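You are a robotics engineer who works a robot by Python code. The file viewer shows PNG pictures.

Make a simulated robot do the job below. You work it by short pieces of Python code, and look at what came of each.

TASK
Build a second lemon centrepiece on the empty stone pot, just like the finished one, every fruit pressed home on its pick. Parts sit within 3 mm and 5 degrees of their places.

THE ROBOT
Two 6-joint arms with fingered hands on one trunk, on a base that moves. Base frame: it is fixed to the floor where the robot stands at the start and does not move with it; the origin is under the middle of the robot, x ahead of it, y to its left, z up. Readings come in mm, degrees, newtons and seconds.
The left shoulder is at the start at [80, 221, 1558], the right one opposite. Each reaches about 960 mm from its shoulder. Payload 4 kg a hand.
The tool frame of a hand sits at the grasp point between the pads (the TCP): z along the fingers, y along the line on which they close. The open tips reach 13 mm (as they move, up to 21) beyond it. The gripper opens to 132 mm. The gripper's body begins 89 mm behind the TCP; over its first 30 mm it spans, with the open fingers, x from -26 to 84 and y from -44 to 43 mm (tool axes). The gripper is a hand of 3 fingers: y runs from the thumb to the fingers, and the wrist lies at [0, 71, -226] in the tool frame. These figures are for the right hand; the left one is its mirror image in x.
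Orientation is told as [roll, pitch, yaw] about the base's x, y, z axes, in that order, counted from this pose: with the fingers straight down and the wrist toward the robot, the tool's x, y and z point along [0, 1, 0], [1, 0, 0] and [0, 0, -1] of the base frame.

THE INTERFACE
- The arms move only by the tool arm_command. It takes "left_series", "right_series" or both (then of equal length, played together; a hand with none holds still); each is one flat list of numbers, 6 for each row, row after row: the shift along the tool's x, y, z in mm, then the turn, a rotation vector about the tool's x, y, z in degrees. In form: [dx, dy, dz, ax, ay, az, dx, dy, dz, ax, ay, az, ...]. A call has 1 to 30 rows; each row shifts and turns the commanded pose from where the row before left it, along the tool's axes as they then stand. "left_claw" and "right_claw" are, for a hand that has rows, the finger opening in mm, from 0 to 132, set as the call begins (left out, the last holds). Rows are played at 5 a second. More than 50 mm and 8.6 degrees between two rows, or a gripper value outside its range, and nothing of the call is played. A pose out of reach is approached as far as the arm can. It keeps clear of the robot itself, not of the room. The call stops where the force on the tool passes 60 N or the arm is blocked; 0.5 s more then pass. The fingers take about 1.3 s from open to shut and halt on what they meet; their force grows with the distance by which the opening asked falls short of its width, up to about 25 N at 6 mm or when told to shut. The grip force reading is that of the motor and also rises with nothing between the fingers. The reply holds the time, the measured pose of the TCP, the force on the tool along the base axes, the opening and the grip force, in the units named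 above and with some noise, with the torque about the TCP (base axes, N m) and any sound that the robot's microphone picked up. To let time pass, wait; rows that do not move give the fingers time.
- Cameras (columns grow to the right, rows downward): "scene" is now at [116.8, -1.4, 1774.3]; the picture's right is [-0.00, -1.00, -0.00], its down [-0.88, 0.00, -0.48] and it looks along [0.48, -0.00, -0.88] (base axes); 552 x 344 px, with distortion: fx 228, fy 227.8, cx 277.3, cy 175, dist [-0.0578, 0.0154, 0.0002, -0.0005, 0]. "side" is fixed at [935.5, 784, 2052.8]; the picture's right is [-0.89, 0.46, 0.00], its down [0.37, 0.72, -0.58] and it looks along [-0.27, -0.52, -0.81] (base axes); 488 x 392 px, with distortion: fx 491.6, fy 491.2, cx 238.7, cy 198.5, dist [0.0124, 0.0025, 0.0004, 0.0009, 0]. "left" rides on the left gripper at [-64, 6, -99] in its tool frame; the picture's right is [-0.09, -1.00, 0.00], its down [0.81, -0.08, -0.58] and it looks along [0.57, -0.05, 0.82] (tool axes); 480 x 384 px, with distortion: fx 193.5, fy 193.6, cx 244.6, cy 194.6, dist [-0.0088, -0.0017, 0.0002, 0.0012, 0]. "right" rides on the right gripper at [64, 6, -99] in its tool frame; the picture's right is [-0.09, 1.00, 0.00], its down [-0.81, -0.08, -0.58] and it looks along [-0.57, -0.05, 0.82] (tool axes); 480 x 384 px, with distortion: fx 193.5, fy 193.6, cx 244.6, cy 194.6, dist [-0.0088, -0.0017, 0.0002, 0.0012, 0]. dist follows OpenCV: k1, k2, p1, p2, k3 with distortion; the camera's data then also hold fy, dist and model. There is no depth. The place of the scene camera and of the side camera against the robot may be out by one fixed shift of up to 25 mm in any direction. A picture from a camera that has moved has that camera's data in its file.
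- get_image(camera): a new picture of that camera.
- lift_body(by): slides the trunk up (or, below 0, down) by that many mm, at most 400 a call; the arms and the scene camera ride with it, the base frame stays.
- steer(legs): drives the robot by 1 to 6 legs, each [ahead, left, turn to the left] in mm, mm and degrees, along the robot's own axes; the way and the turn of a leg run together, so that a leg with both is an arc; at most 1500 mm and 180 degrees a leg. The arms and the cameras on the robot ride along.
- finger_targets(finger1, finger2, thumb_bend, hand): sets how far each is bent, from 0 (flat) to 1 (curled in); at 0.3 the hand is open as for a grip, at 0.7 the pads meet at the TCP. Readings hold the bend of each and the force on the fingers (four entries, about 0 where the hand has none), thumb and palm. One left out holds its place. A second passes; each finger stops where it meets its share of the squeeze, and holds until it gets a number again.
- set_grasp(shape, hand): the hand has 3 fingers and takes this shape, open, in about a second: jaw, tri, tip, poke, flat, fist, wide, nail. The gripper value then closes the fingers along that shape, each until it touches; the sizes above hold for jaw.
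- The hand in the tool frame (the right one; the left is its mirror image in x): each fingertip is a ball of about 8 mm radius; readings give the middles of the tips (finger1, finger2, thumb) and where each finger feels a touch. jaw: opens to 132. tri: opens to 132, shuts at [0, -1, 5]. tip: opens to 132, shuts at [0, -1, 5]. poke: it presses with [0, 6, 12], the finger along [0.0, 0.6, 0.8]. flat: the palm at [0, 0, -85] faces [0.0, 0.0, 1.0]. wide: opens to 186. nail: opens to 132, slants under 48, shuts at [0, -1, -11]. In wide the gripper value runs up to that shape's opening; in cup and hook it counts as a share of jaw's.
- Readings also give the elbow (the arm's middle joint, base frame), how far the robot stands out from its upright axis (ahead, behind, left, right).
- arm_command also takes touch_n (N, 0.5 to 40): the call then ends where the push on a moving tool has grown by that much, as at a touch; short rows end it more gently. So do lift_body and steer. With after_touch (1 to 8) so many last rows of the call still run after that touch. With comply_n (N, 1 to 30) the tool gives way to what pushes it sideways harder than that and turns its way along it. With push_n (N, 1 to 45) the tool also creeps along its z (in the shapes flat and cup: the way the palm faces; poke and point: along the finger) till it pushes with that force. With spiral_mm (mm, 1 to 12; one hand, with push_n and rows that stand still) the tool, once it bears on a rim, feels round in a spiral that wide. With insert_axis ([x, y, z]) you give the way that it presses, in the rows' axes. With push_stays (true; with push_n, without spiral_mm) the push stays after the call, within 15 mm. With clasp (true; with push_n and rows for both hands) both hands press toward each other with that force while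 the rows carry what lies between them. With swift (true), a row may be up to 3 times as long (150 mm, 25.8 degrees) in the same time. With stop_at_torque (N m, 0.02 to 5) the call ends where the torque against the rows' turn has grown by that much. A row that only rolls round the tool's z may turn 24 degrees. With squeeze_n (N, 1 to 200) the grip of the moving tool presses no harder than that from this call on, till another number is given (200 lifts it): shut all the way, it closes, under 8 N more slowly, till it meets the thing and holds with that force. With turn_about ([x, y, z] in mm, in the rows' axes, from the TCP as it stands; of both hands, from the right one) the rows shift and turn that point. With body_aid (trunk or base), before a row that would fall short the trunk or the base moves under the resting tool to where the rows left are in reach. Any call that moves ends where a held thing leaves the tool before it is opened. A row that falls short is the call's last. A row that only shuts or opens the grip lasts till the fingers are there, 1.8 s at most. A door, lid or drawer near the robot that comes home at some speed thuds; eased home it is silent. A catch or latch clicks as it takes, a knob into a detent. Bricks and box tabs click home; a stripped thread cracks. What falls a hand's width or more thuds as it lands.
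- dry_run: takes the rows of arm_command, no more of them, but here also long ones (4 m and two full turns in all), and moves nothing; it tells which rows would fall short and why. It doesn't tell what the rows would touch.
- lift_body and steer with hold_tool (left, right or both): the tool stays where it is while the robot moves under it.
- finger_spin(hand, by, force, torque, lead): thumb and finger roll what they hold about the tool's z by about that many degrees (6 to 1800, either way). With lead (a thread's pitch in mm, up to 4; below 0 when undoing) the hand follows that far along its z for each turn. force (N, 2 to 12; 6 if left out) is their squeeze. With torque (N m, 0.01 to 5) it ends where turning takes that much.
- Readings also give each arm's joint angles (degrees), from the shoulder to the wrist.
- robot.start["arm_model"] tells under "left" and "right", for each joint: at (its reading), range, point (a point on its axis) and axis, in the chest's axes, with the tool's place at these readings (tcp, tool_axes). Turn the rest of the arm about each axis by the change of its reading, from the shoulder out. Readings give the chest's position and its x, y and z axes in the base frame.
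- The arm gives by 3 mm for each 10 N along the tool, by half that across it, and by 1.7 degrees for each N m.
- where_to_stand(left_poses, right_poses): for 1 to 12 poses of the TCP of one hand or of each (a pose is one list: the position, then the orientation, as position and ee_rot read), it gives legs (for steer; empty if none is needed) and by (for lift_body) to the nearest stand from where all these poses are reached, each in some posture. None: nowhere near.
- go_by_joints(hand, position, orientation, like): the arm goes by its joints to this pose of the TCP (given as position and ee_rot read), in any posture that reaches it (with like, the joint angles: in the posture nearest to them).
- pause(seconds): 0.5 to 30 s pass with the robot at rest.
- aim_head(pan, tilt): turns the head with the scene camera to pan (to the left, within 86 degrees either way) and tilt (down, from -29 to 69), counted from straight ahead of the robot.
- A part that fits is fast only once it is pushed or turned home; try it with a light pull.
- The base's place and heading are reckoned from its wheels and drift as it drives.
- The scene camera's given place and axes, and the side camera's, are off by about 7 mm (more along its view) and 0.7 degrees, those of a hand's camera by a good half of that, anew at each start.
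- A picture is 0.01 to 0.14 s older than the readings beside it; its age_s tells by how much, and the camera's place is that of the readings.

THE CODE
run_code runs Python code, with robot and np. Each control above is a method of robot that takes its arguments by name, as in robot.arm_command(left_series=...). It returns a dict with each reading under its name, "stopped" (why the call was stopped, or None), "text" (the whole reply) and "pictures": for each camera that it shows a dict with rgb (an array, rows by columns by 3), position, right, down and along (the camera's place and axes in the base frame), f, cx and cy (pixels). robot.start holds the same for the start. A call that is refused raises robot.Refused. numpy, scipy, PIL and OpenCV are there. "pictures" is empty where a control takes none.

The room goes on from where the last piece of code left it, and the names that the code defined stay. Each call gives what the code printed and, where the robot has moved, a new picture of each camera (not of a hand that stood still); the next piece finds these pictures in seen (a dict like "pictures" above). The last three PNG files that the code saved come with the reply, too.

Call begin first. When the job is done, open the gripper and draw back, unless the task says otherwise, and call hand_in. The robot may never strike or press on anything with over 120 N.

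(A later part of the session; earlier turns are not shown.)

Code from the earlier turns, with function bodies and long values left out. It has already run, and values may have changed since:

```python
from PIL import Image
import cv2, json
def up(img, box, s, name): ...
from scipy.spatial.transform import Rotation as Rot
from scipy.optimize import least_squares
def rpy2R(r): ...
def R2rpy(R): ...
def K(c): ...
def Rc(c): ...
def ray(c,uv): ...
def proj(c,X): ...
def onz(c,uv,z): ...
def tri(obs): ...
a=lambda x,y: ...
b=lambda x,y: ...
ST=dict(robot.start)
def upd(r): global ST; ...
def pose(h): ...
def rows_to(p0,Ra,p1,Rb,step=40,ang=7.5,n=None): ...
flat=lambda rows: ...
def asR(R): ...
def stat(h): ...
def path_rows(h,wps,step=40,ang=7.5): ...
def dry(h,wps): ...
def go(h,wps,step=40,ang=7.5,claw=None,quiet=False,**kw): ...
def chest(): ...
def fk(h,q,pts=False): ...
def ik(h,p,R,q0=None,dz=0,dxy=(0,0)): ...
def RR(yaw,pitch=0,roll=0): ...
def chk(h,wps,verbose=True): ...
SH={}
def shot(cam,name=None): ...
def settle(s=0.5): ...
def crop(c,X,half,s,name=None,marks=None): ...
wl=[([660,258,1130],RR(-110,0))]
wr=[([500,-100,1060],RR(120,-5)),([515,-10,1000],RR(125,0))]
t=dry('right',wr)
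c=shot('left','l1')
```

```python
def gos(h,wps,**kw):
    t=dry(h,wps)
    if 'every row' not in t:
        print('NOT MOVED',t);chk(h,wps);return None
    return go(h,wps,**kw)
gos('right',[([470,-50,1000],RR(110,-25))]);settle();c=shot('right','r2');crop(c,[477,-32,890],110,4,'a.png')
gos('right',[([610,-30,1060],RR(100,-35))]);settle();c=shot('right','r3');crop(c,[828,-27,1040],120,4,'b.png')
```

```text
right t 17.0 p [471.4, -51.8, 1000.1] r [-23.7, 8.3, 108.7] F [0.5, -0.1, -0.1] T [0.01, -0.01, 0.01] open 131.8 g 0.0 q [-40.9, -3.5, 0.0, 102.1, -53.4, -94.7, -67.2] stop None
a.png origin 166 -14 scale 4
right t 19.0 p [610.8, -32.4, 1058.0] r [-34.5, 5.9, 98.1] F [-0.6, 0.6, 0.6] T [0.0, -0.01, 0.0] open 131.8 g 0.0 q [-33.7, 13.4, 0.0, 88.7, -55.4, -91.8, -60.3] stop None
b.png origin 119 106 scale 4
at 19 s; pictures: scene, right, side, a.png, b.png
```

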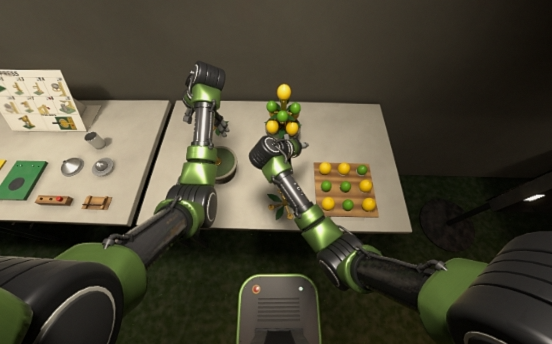

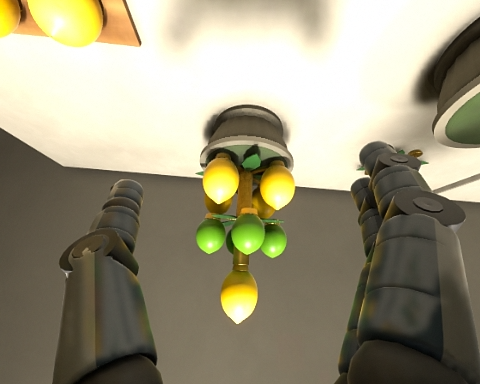

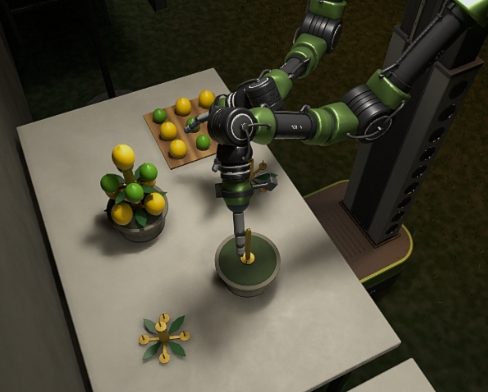

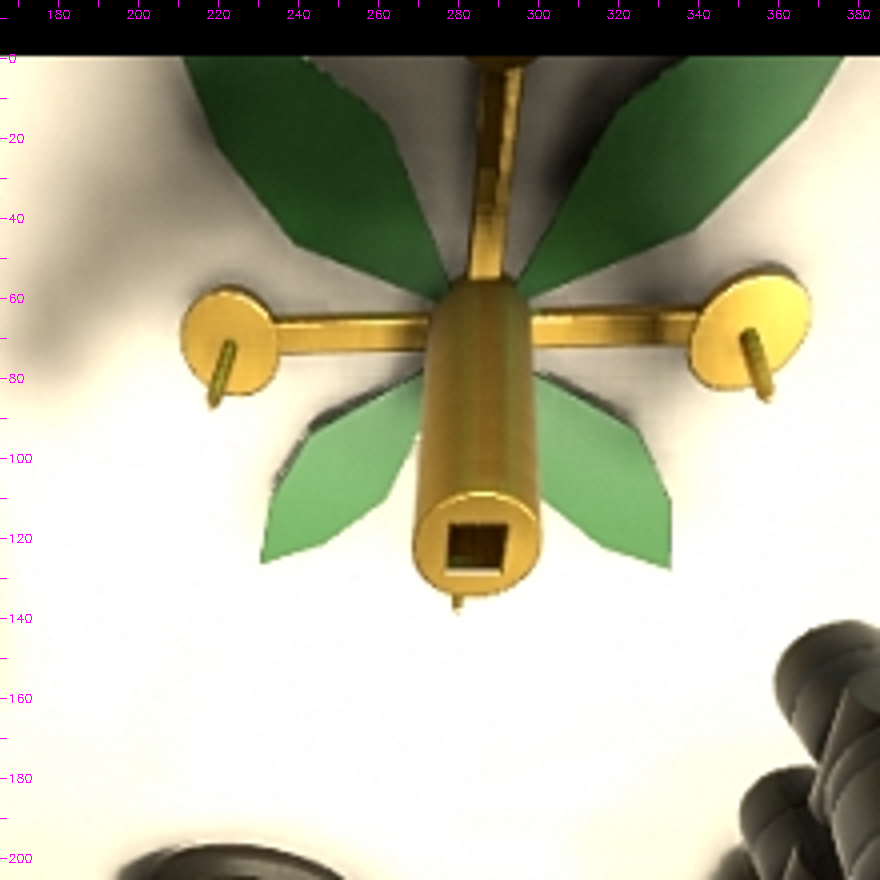

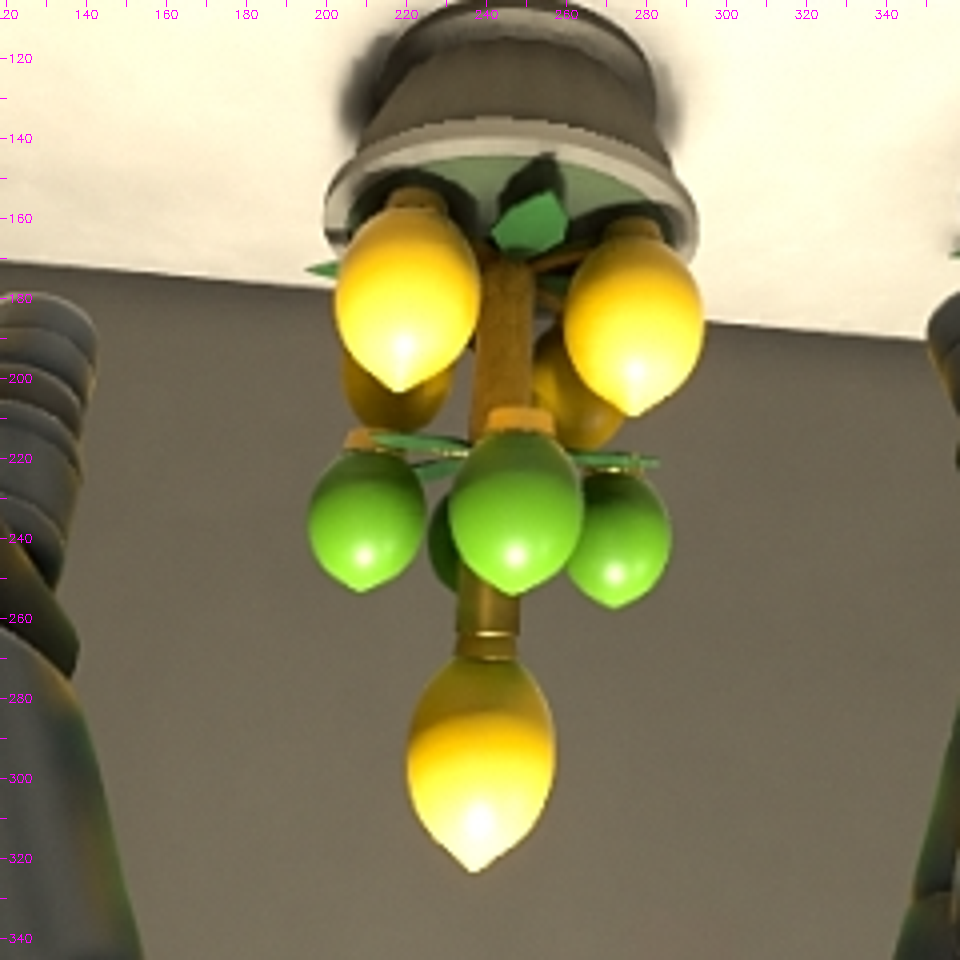

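```python
def snap(name,wps,h='right'):
    r=gos(h,wps,quiet=True)
    if r is None: return None
    settle();return shot(h,name)
ims=[]
c=snap('r4',[([660,-30,1000],RR(100,-45))])
if c: ims.append(crop(c,[828,-27,1040],130,3))
c=snap('r5',[([680,-170,1050],Rot.from_euler('z',45,degrees=True).as_matrix()@RR(95,-40))])
if c: ims.append(crop(c,[828,-27,1040],130,3))
Image.fromarray(np.hstack(ims)[::-1,::-1]).save('a.png')
c=snap('r6',[([520,-80,1060],RR(135,-15)),([490,-32,1040],RR(135,-5))])
c=snap('r7',[([480,-30,1000],RR(185,0,0))])
c=snap('r8',[([480,-60,990],RR(170,-5,25))])
c=snap('r9',[([485,-32,985],RR(140,0,0))])
stat('right')
Image.fromarray(np.vstack([np.hstack([SH[k]['rgb'] for k in ks]) for ks in (('r6','r7'),('r8','r9'))])).save('b.png')
```

```text
right t 33.0 p [487.5, -30.1, 984.8] r [-0.1, 0.2, 140.0] F [0.5, 0.2, 0.5] T [-0.04, 0.02, -0.01] open 131.8 g 0.1 q [-33.9, 6.0, 0.0, 94.0, -38.3, -87.4, -108.6] stop None
at 33 s; pictures: scene, right, side, a.png, b.png
```

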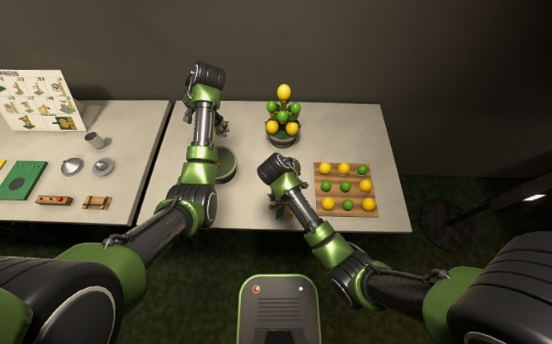

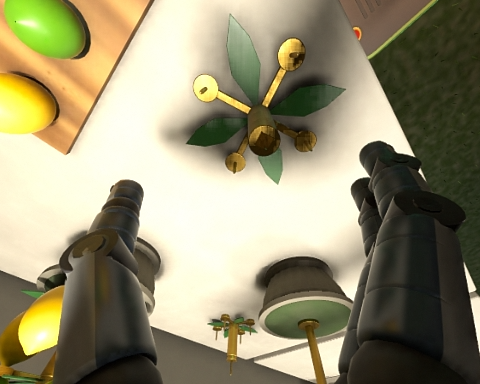

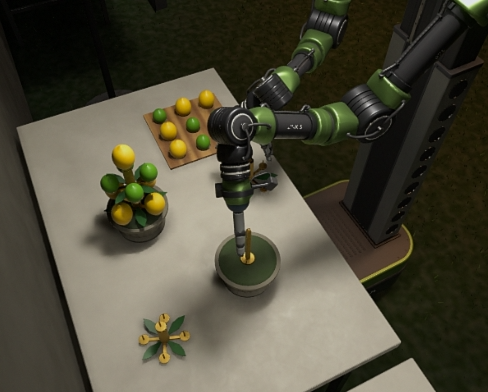

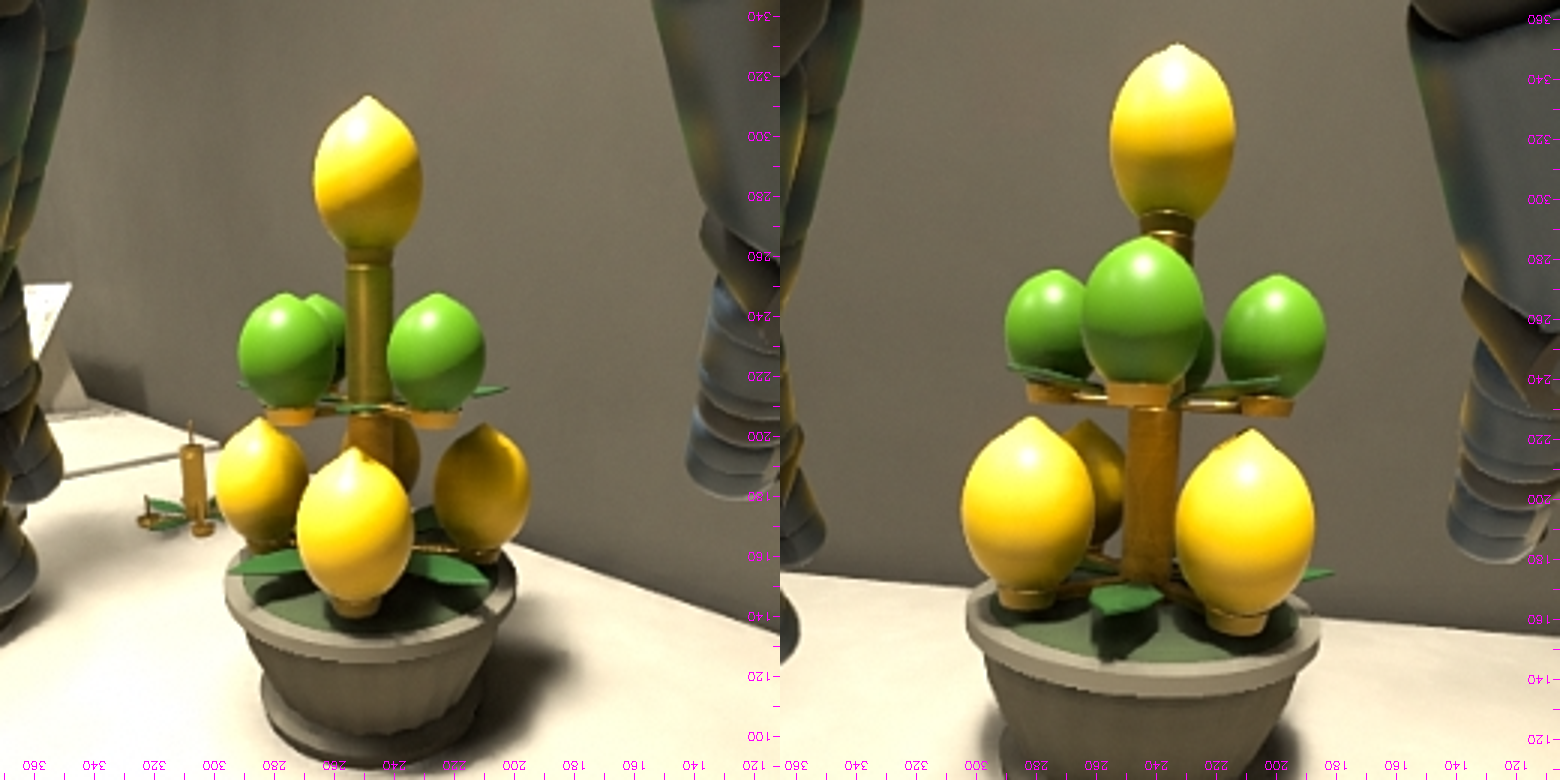

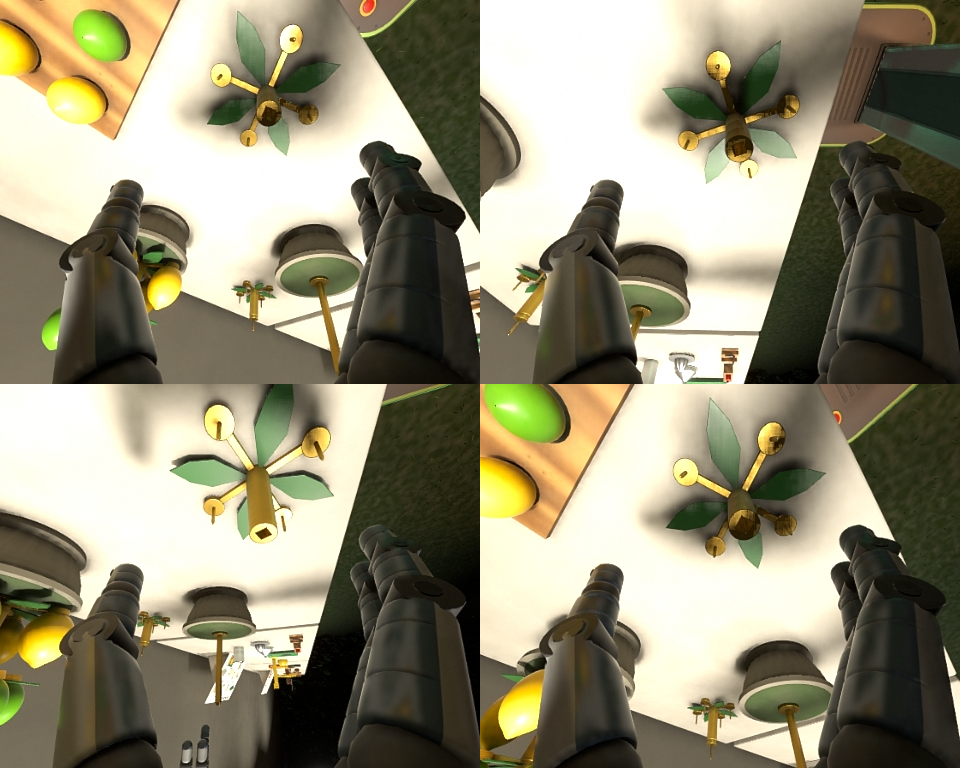

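```python
crop(SH['r7'],(255,110),85,6,'a.png');crop(SH['r8'],(255,85),90,6,'b.png');crop(SH['r9'],(265,98),90,6,'c.png')
for k in SH:
    c=SH[k]
    print(k,c['tR'].T@(c['position']-c['tp']),(c['tR'].T@Rc(c)).round(4).tolist())
```

```text
a.png origin 170 25 scale 6
b.png origin 165 -5 scale 6
c.png origin 175 8 scale 6
r0 [ 65.19   4.3  -99.67] [[-0.0898, -0.8144, -0.5733], [0.996, -0.0736, -0.0516], [-0.0002, -0.5756, 0.8177]]
l0 [-63.23   5.29 -99.7 ] [[-0.0915, 0.8149, 0.5724], [-0.9958, -0.0743, -0.0535], [-0.0011, -0.5749, 0.8182]]
r1 [  63.23    6.9  -100.58] [[-0.0909, -0.8164, -0.5702], [0.9959, -0.0734, -0.0537], [0.002, -0.5727, 0.8197]]
l1 [ -64.28    4.35 -100.92] [[-0.0947, 0.8157, 0.5706], [-0.9955, -0.0775, -0.0544], [-0.0002, -0.5732, 0.8194]]
r2 [ 63.45   5.67 -99.86] [[-0.0904, -0.8149, -0.5725], [0.9959, -0.0731, -0.0531], [0.0014, -0.575, 0.8181]]
r3 [  64.6     7.23 -100.07] [[-0.0919, -0.8146, -0.5727], [0.9958, -0.0756, -0.0522], [-0.0008, -0.5751, 0.8181]]
r4 [  62.29    6.8  -101.09] [[-0.0935, -0.8144, -0.5727], [0.9956, -0.0768, -0.0535], [-0.0004, -0.5752, 0.818]]
r5 [  62.81    5.54 -100.85] [[-0.0925, -0.8146, -0.5727], [0.9957, -0.0768, -0.0515], [-0.002, -0.575, 0.8182]]
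r6 [ 62.91   4.92 -99.61] [[-0.0925, -0.8149, -0.5722], [0.9957, -0.0751, -0.0539], [0.0009, -0.5748, 0.8183]]
r7 [  64.09    5.19 -100.1 ] [[-0.0929, -0.8142, -0.5731], [0.9957, -0.0762, -0.0531], [-0.0004, -0.5756, 0.8177]]
r8 [  62.15    5.36 -100.93] [[-0.0927, -0.8145, -0.5727], [0.9957, -0.076, -0.0531], [-0.0003, -0.5752, 0.818]]
r9 [ 64.59   6.67 -99.84] [[-0.0939, -0.8143, -0.5729], [0.9956, -0.079, -0.0509], [-0.0038, -0.5751, 0.8181]]
at 33 s; pictures: a.png, b.png, c.png
```

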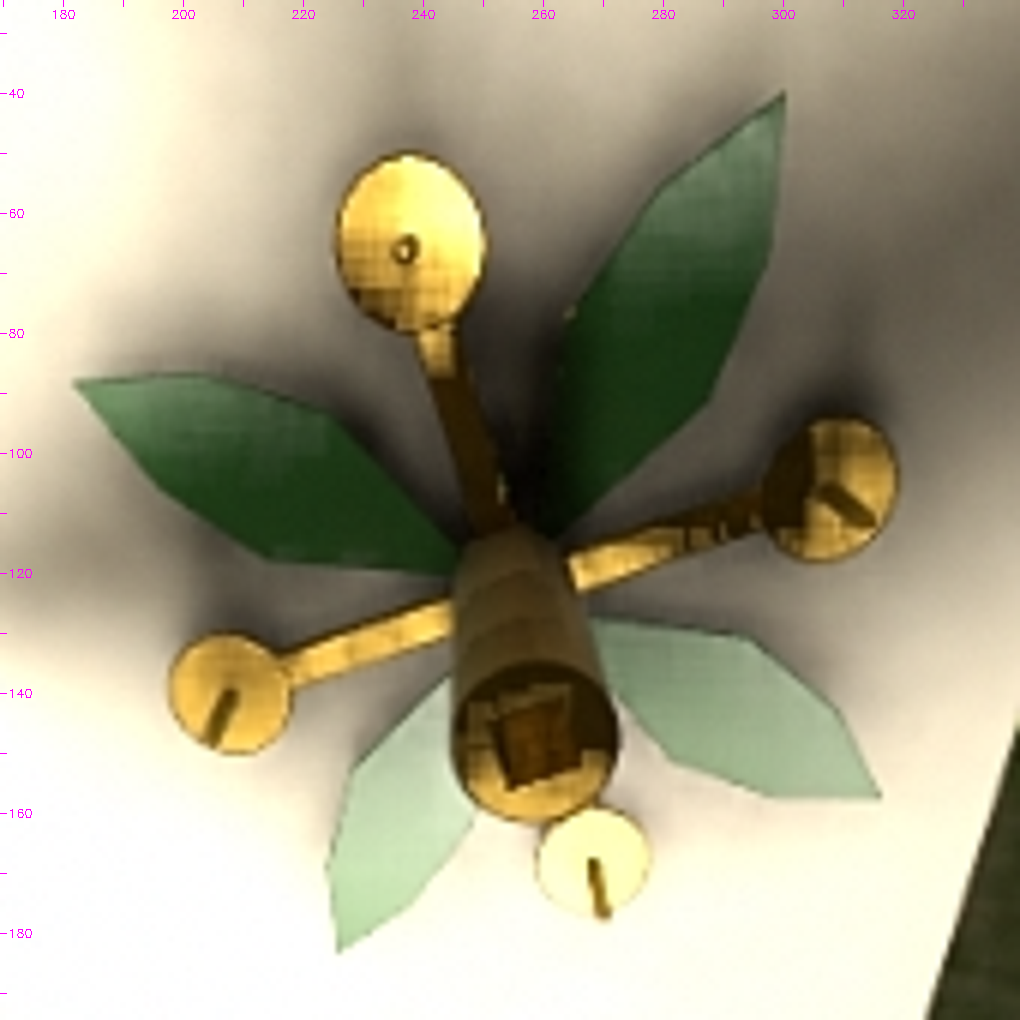

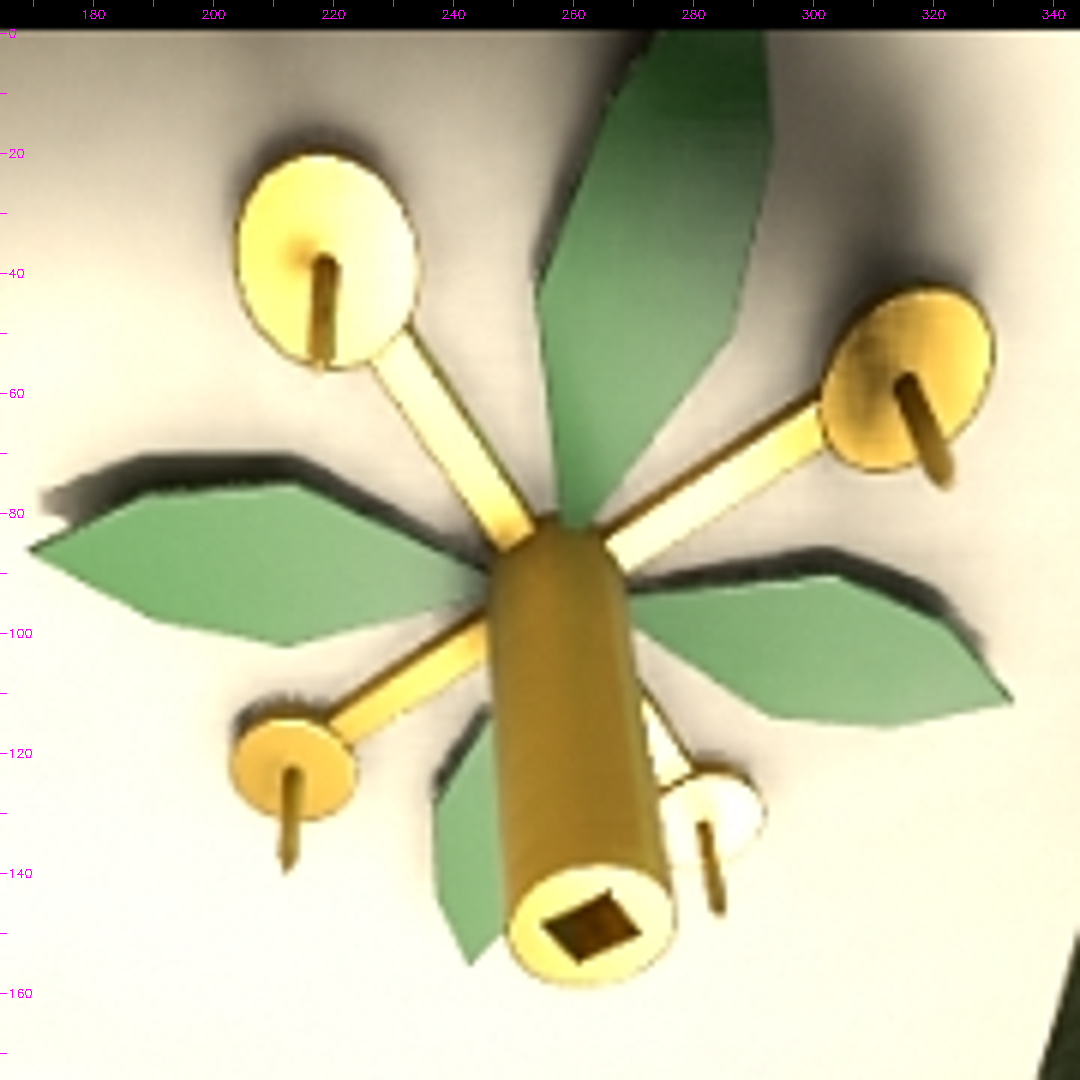

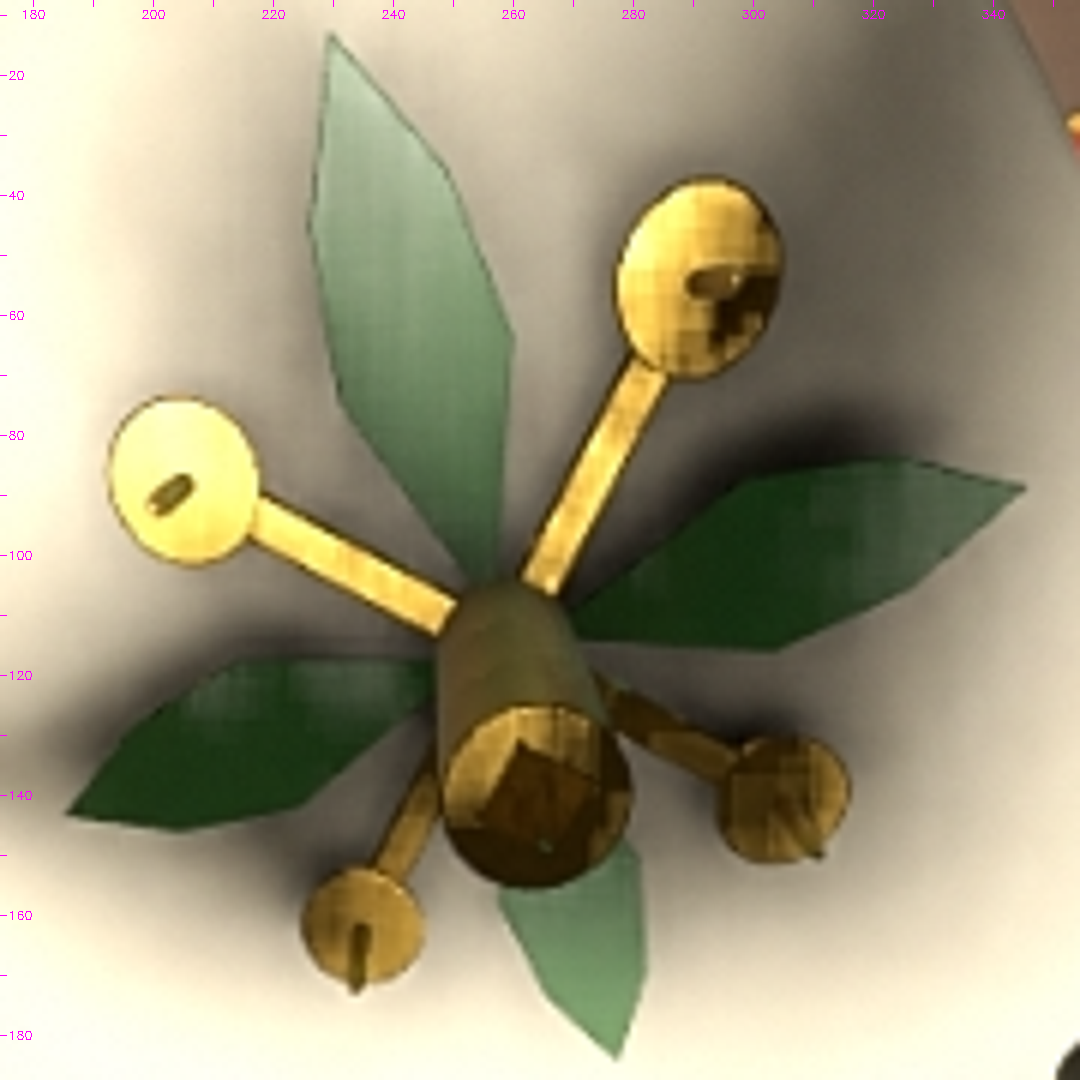

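```python
A=[];B=[]
for i in range(8):
    r=settle();c=shot('right');A.append(np.r_[c['position'],c['along']*57.3]);B.append(np.r_[ST['right_position'],ST['right_ee_rot']])
print(np.array(A));print(np.array(B));print(np.std(A,0),np.std(B,0))
```

```text
[[ 440.4   -75.3  1084.6    23.53   23.26  -46.79]
 [ 440.4   -75.3  1084.6    23.52   23.25  -46.79]
 [ 440.5   -75.3  1084.6    23.52   23.25  -46.79]
 [ 440.4   -75.3  1084.6    23.52   23.25  -46.79]
 [ 440.4   -75.3  1084.6    23.52   23.25  -46.79]
 [ 440.4   -75.3  1084.6    23.52   23.26  -46.79]
 [ 440.4   -75.3  1084.6    23.52   23.25  -46.79]
 [ 440.4   -75.3  1084.6    23.52   23.26  -46.79]]
[[487.4 -30.1 985.   -0.2   0.2 140. ]
 [487.5 -30.1 985.   -0.1   0.2 140. ]
 [487.5 -30.1 984.9  -0.1   0.2 140. ]
 [487.5 -30.1 985.   -0.1   0.2 140. ]
 [487.5 -30.1 985.   -0.1   0.2 140. ]
 [487.5 -30.1 985.   -0.1   0.2 140. ]
 [487.5 -30.1 985.   -0.1   0.2 140. ]
 [487.5 -30.1 985.   -0.1   0.2 140. ]]
[0.03 0.   0.   0.   0.   0.  ] [0.03 0.   0.03 0.03 0.   0.  ]
at 37 s; pictures: scene, side
```

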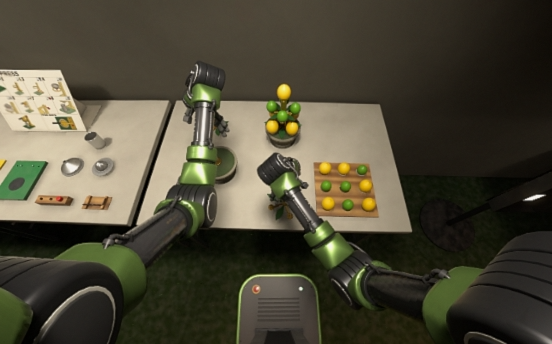

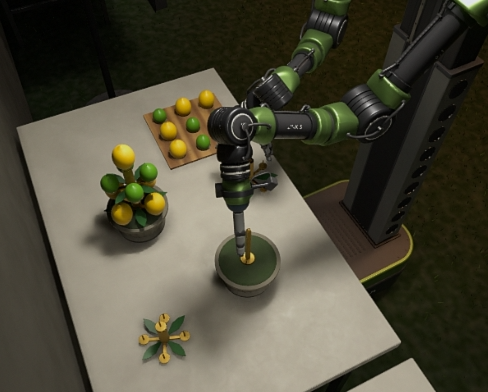

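```python
def px(o,s): return lambda x,y:(o[0]+x/s-.5,o[1]+y/s-.5)
f1=px((133,-24),4);f2=px((166,-14),4);f7=px((170,25),6);f8=px((165,-5),6);f9=px((175,8),6)
OBS={'r1':dict(leaf=[f1(811,149),f1(222,599),f1(627,679)],hole=[f1(461,389),f1(522,399),f1(507,471),f1(451,459)],disc=[f1(238,346),f1(697,451),f1(432,628)],tip=[f1(209,349),f1(726,466),f1(429,664)],top=[f1(485,429)]),
'r2':dict(leaf=[f2(261,563),f2(671,569)],hole=[f2(449,524),f2(508,524),f2(503,569),f2(445,569)],disc=[f2(230,343),f2(750,332)],tip=[f2(213,407),f2(768,401),f2(457,612)],top=[f2(477,545)]),
'r7':dict(leaf=[f7(784,91),f7(74,384),f7(338,952),f7(882,798)],hole=[f7(511,790)],disc=[f7(411,243),f7(831,490),f7(231,694),f7(593,862)],tip=[f7(403,250),f7(874,527),f7(212,748),f7(604,920)],top=[f7(535,742)]),
'r8':dict(leaf=[f8(28,549),f8(1014,702),f8(470,965)],hole=[f8(541,925),f8(610,890),f8(641,932),f8(578,965)],disc=[f8(326,264),f8(907,380),f8(293,770)],tip=[f8(320,372),f8(948,489),f8(287,873),f8(720,917)],top=[f8(591,927)]),
'r9':dict(leaf=[f9(330,32),f9(1026,488),f9(66,813),f9(617,1059)],hole=[f9(521,740)],disc=[f9(699,280),f9(184,483),f9(363,926),f9(784,800)],tip=[f9(150,512),f9(356,994),f9(824,857)],top=[f9(537,797)])}
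def ring(cx,cy,z,r,a): 
    t=np.radians(a+90*np.arange(4));return np.c_[cx+r*np.cos(t),cy+r*np.sin(t),np.full(4,z)]
def tier(p):
    cx,cy,a,zl,rl,zt,rh,zd,rd,zp=p
    return dict(leaf=ring(cx,cy,zl,rl,a+45),hole=ring(cx,cy,zt,rh,a+45),disc=ring(cx,cy,zd,rd,a),tip=ring(cx,cy,zp,rd,a),top=np.array([[cx,cy,zt]]))
CT={'right':np.array([63.5,5.8,-100.2]),'left':np.array([-63.7,5.0,-100.3])}
CR={'right':Rot.from_matrix([SH[k]['tR'].T@Rc(SH[k]) for k in SH if k[0]=='r']).mean().as_matrix(),'left':Rot.from_matrix([SH[k]['tR'].T@Rc(SH[k]) for k in SH if k[0]=='l']).mean().as_matrix()}
def corr(c,x,src='cam'):
    h=c['cam'];d=dict(c)
    if src=='cam': Rt=Rc(c)@CR[h].T;pt=c['position']-Rt@CT[h]
    else: Rt=c['tR'];pt=c['tp']
    Rn=Rt@Rot.from_rotvec(np.radians(x[3:6])).as_matrix()@CR[h]
    d['position']=pt+Rt@(CT[h]+x[:3]);d['right'],d['down'],d['along']=Rn.T;d['hp']=pt;d['hR']=Rt
    return d
def res_obs(c,M,ob):
    r=[]
    for k,L in ob.items():
        U=proj(c,M[k])
        for uv in L:
            d=U-uv;r+=list(d[np.argmin((d**2).sum(1))])
    return r
for src in('cam','tcp'):
    def f(x):
        M=tier(x[6:]);r=[]
        for k,ob in OBS.items(): r+=res_obs(corr(SH[k],x[:6],src),M,ob)
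        return np.r_[r,x[:3]/6,x[3:6]/.6]
    s=least_squares(f,np.r_[np.zeros(6),477,-32,18,875,85,947,8,872,65,892],loss='soft_l1')
    print(src,s.x,np.sqrt(np.mean(s.fun**2)))
    for k,ob in OBS.items(): r=np.array(res_obs(corr(SH[k],s.x[:6],src),tier(s.x[6:]),ob)).reshape(-1,2);print(' ',k,r.mean(0),r.std(0))
```

```text
cam [ -1.42   1.66  -0.32   0.45  -0.09   0.22 469.02 -26.47  18.01 866.03  89.5  936.24   7.93 857.91  63.13 886.92] 0.4980836402388841
  r1 [0.11 0.2 ] [0.21 0.46]
  r2 [ 0.34 -0.19] [0.41 0.26]
  r7 [ 0.19 -0.08] [0.29 0.35]
  r8 [0.1  0.25] [0.36 0.31]
  r9 [-1.01 -0.24] [0.31 0.41]
tcp [ -0.54  -0.51  10.07   0.32  -0.09  -0.52 469.63 -29.09  18.77 862.5   86.7  930.34   7.7  854.84  61.09 882.86] 0.48346103008943586
  r1 [-0.08  0.29] [0.31 0.53]
  r2 [ 0.3  -0.37] [0.35 0.37]
  r7 [ 0.14 -0.24] [0.29 0.34]
  r8 [-0.01  0.54] [0.29 0.36]
  r9 [-0.36 -0.29] [0.28 0.36]
at 37 s; pictures: none, as the robot has not moved
```

```python
CAL={'right':np.array([-1.42,1.66,-0.32,0.45,-0.09,0.22]),'left':np.zeros(6)}
gos('right',[([485,-60,1050],RR(140,-5)),([480,-250,1120],RR(140,-10))])
gos('left',[([640,300,1180],RR(-120,-5)),([520,450,1180],RR(-140,-10))])
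c=shot('scene','s1')
im=(np.clip((c['rgb'][200:344,100:450]/255.)**.45,0,1)*255).astype(np.uint8)
Image.fromarray(im).resize((1400,576),Image.BICUBIC).save('a.png')
print(onz(c,(278,274),250),onz(c,(238,300),250),onz(c,(278,229),850),onz(c,(278,232),250))
for h,p,dxy in (('right',[628,261,1000],(120,130)),('right',[628,261,1220],(120,130)),('right',[455,-205,885],(120,130)),('right',[628,-380,885],(120,130)),('right',[469,-26,915],(120,130)),('left',[891,324,915],(120,130)),('left',[628,261,1180],(120,130))):
    print(h,p)
    for yaw in((90,120,150,180,210,240) if h=='right' else (-90,-120,-150,-180)):
        q,e=ik(h,p,RR(yaw),[0,20,0,80,-30,-70,-120],dxy=dxy);print('   ',yaw,q.round(),round(e,1))
```

```text
right t 39.2 p [478.6, -252.8, 1119.2] r [-6.6, 7.6, 139.5] F [0.6, -0.4, 0.0] T [0.07, 0.0, -0.01] open 131.8 g 0.0 q [-2.4, -6.6, 0.0, 129.1, -26.2, -81.5, -141.0] stop None
left t 41.2 p [523.5, 448.8, 1181.1] r [6.4, 7.4, -139.6] F [0.0, -0.6, 0.4] T [-0.01, 0.02, -0.01] open 132.1 g 0.0 q [27.5, 11.4, 0.0, 119.8, -4.6, -83.5, -166.7] stop None
[247.94  -4.81 250.  ] [102.51 233.3  250.  ] [367.91  -3.17 850.  ] [512.03  -5.74 250.  ]
right [628, 261, 1000]
    90 [ -44.   38.    0.   48.  -30. -113.  -51.] 0.0
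    120 [ -46.   31.    0.   60.  -39. -101.  -78.] 0.0
    150 [ -46.   24.    0.   71.  -39.  -85. -104.] 0.0
    180 [ -44.   19.    0.   79.  -28.  -70. -132.] 0.0
    210 [ -40.   16.    0.   83.   -8.  -60. -168.] 0.0
    240 [ -48.   14.    0.   82.  -11.  -54. -172.] 119.1
right [628, 261, 1220]
    90 [ -44.   78.    0.    2.  -30. -115.  -52.] 85.4
    120 [ -45.   37.    0.   83.  -47. -115. -101.] 53.6
    150 [ -46.   33.    0.   94.  -42. -110. -125.] 0.0
    180 [ -44.   29.    0.  101.  -27.  -99. -148.] 0.0
    210 [ -40.   27.    0.  105.   -7.  -93. -172.] 1.3
    240 [ -42.   27.    0.  107.    5.  -94. -172.] 131.4
right [455, -205, 885]
    90 [ 10. -17.   0. 100. -40. -78. -93.] 0.0
    120 [  14.  -22.    0.  104.  -34.  -57. -122.] 0.0
    150 [  23.  -24.    0.  105.   -7.  -42. -169.] 0.0
    180 [   6.  -27.    0.  105.  -14.  -36. -172.] 83.8
    210 [ -13.  -35.    0.  105.  -25.  -27. -172.] 161.9
    240 [  39.  -14.    0.   98. -141.   91. -101.] 0.0
right [628, -380, 885]
    90 [  27.   19.    0.   60.  -39.  -64. -104.] 0.0
    120 [  30.   14.    0.   67.  -26.  -48. -139.] 0.0
    150 [  30.   12.    0.   68.   -8.  -40. -172.] 35.5
    180 [  21.   13.    0.   59.  -22.  -28. -172.] 150.6
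    210 [  42.   20.    0.   57. -139.   69.  -84.] 0.0
    240 [  42.   29.    0.   44. -141.   84. -110.] 0.0
right [469, -26, 915]
    90 [ -26.  -12.    0.  101.  -37. -106.  -69.] 0.0
    120 [-28. -17.   0. 105. -40. -87. -91.] 0.0
    150 [ -25.  -23.    0.  109.  -35.  -66. -116.] 0.0
    180 [ -17.  -26.    0.  111.  -15.  -48. -156.] 0.0
    210 [ -28.  -28.    0.  112.  -12.  -43. -172.] 63.8
    240 [ -47.  -35.    0.  112.  -22.  -34. -172.] 145.2
left [891, 324, 915]
    -90 [ -8.  52.   0.  12. -42. -68. -64.] 78.1
    -120 [ -7.  51.   0.  12. -48. -51. -85.] 54.0
    -150 [  -6.   50.    0.   12.  -43.  -32. -114.] 34.4
    -180 [  -3.   50.    0.   12.   -6.  -20. -172.] 25.9
left [628, 261, 1180]
    -90 [ -19.   14.    0.  110.  -48. -115. -101.] 80.8
    -120 [ -21.   16.    0.  115.  -45. -115. -124.] 3.0
    -150 [ -19.   12.    0.  121.  -30. -103. -146.] 0.0
    -180 [ -14.    9.    0.  125.   -9.  -95. -170.] 0.0
at 41 s; pictures: scene, right, left, side, a.png
```

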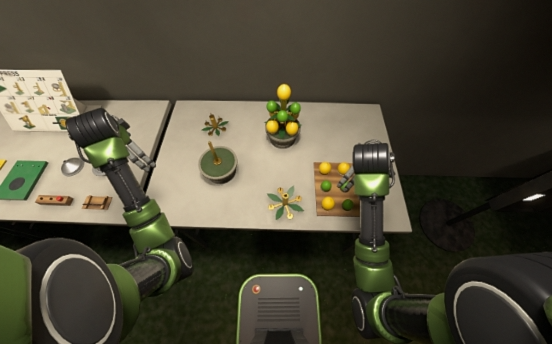

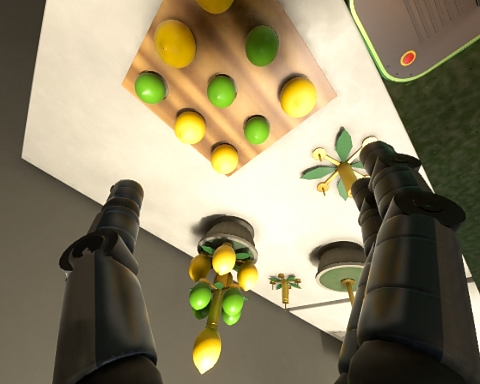

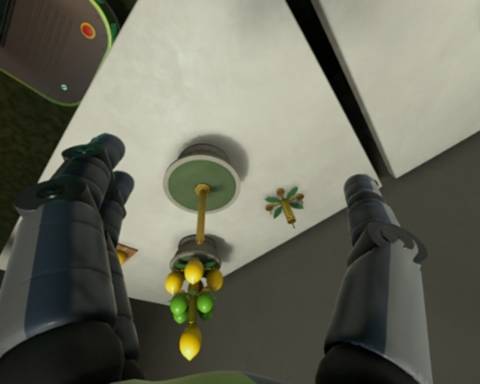

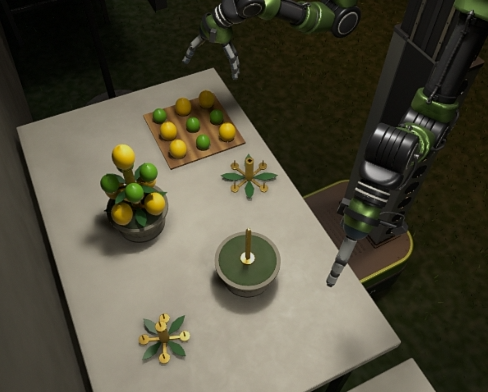

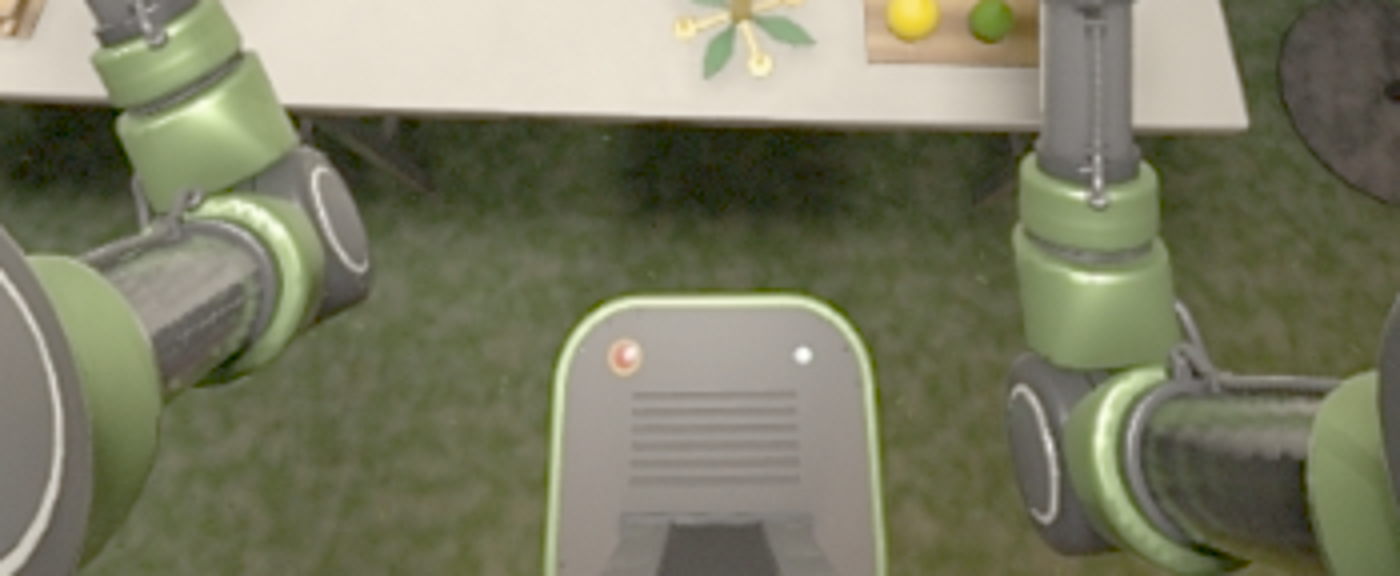

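```python
print(onz(c,(207.5,247.5),0),onz(c,(344,250),0))
r=upd(robot.steer(legs=[[0,150,0],[100,0,0]]));print(r['text'])
```

```text
[456.97 530.92   0.  ] [ 435.78 -507.38    0.  ]
clock: 44.4
left_position: [622.7, 598.1, 1181.5]
left_ee_rot: [6.4, 7.5, -139.6]
left_contact_force: [-0.5, -0.2, -0.1]
left_ft_torque: [-0.02, 0.0, -0.01]
left_opening: 132.1
left_grip_force: 0.0
left_shape: jaw
left_bend: [0.3, 0.3, 0.3]
left_finger forces: [0.0, 0.1, 0.1, 0.0, 0.0, 0.1]
left_fingertips: [[-12.1, 74.3, 5.3], [11.8, 74.1, 4.8], [-0.5, -75.2, 4.2]]
left_joint angles: [27.4, 11.4, 0.0, 119.9, -4.8, -83.6, -166.6]
left_elbow: [278.3, 423.8, 1196.2]
right_position: [577.0, -102.9, 1120.0]
right_ee_rot: [-6.6, 7.7, 139.7]
right_contact_force: [0.9, -0.6, -0.8]
right_ft_torque: [0.0, -0.02, 0.01]
right_opening: 131.8
right_grip_force: 0.2
right_shape: jaw
right_bend: [0.3, 0.3, 0.3]
right_finger forces: [0.0, 0.1, 0.0, 0.0, 0.1, 0.1]
right_fingertips: [[11.8, 73.5, 5.4], [-12.0, 74.3, 4.8], [0.7, -75.5, 4.3]]
right_joint angles: [-2.5, -6.5, 0.0, 129.0, -26.3, -81.4, -141.0]
right_elbow: [175.5, -71.4, 1181.6]
trunk travel left (down, up): [-811.0, 29.0]
robot x, y, heading: [102.8, 149.6, -0.2]
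stands out: [594.0, 290.0, 518.0, 323.0]
chest position: [100.1, 151.7, 1558.9]
chest axes: [[1.0, 0.0004, -0.0003], [-0.0004, 1.0, -0.0003], [0.0003, 0.0003, 1.0]]
head pan, tilt: [-0.1, 61.2]
at 44 s; pictures: scene, right, left, side
```

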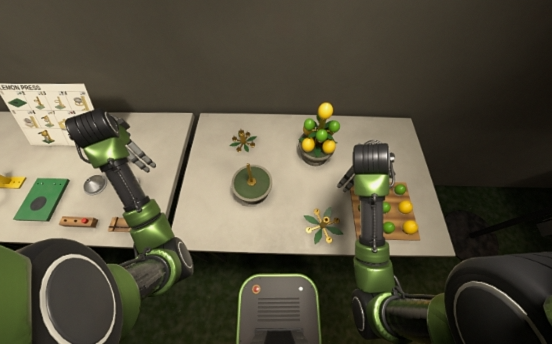

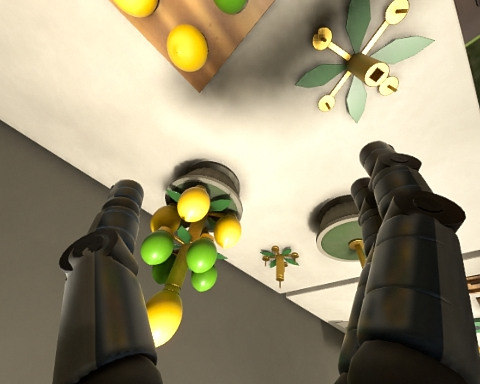

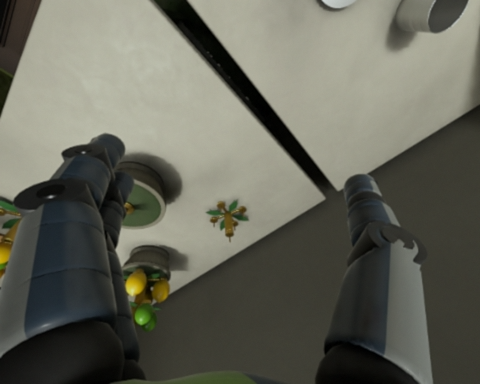

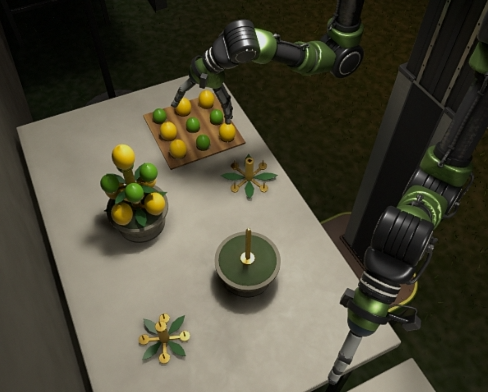

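```python
def C(name):
    c=SH[name] if isinstance(name,str) else name
    return corr(c,CAL[c['cam']]) if c['cam'] in CAL else c
ims=[]
for nm,w in (('p1',[([560,100,1150],RR(150,-10)),([590,225,1125],RR(150,-10))]),('p2',[([665,285,1110],RR(155,0))]),('p3',[([628,280,1105],RR(195,0))]),('p4',[([570,255,1100],RR(125,-25))])):
    c=snap(nm,w)
    if c: ims.append(crop(C(nm),[628,261,1050],48,7))
    stat('right')
while len(ims)<4: ims.append(ims[0]*0)
Image.fromarray(np.vstack([np.hstack(ims[:2]),np.hstack(ims[2:])])).save('a.png')
for nm in('p1','p2','p3','p4'):
    if nm in SH: print(nm,np.round(proj(C(nm),[628,261,1050])[0])-48)
```

```text
right t 48.3 p [592.6, 225.6, 1122.4] r [-4.9, 8.6, 149.5] F [-0.6, 0.5, -0.3] T [0.0, -0.02, -0.01] open 131.8 g 0.0 q [-46.9, 15.1, 0.0, 103.5, -46.2, -96.4, -115.9] stop None
right t 50.0 p [665.5, 284.5, 1111.9] r [0.0, 0.1, 155.1] F [-0.4, -0.9, -0.1] T [0.01, -0.02, -0.01] open 131.8 g 0.0 q [-42.5, 32.1, 0.0, 77.5, -36.6, -91.3, -119.4] stop None
right t 52.9 p [627.5, 280.1, 1106.0] r [-0.1, 0.0, -165.3] F [-0.7, 0.6, -0.3] T [-0.02, 0.01, 0.03] open 131.8 g 0.0 q [-41.3, 21.7, 0.0, 92.9, -17.0, -78.1, -155.5] stop None
right t 56.0 p [569.9, 254.6, 1100.1] r [-21.0, 13.8, 122.5] F [1.1, 0.3, 0.5] T [0.03, -0.02, -0.01] open 131.8 g 0.1 q [-56.2, 13.5, 0.0, 97.2, -60.2, -104.7, -80.9] stop None
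p1 [198. 130.]
p2 [223.  47.]
p3 [200.  79.]
p4 [186. 124.]
at 56 s; pictures: scene, right, side, a.png
```

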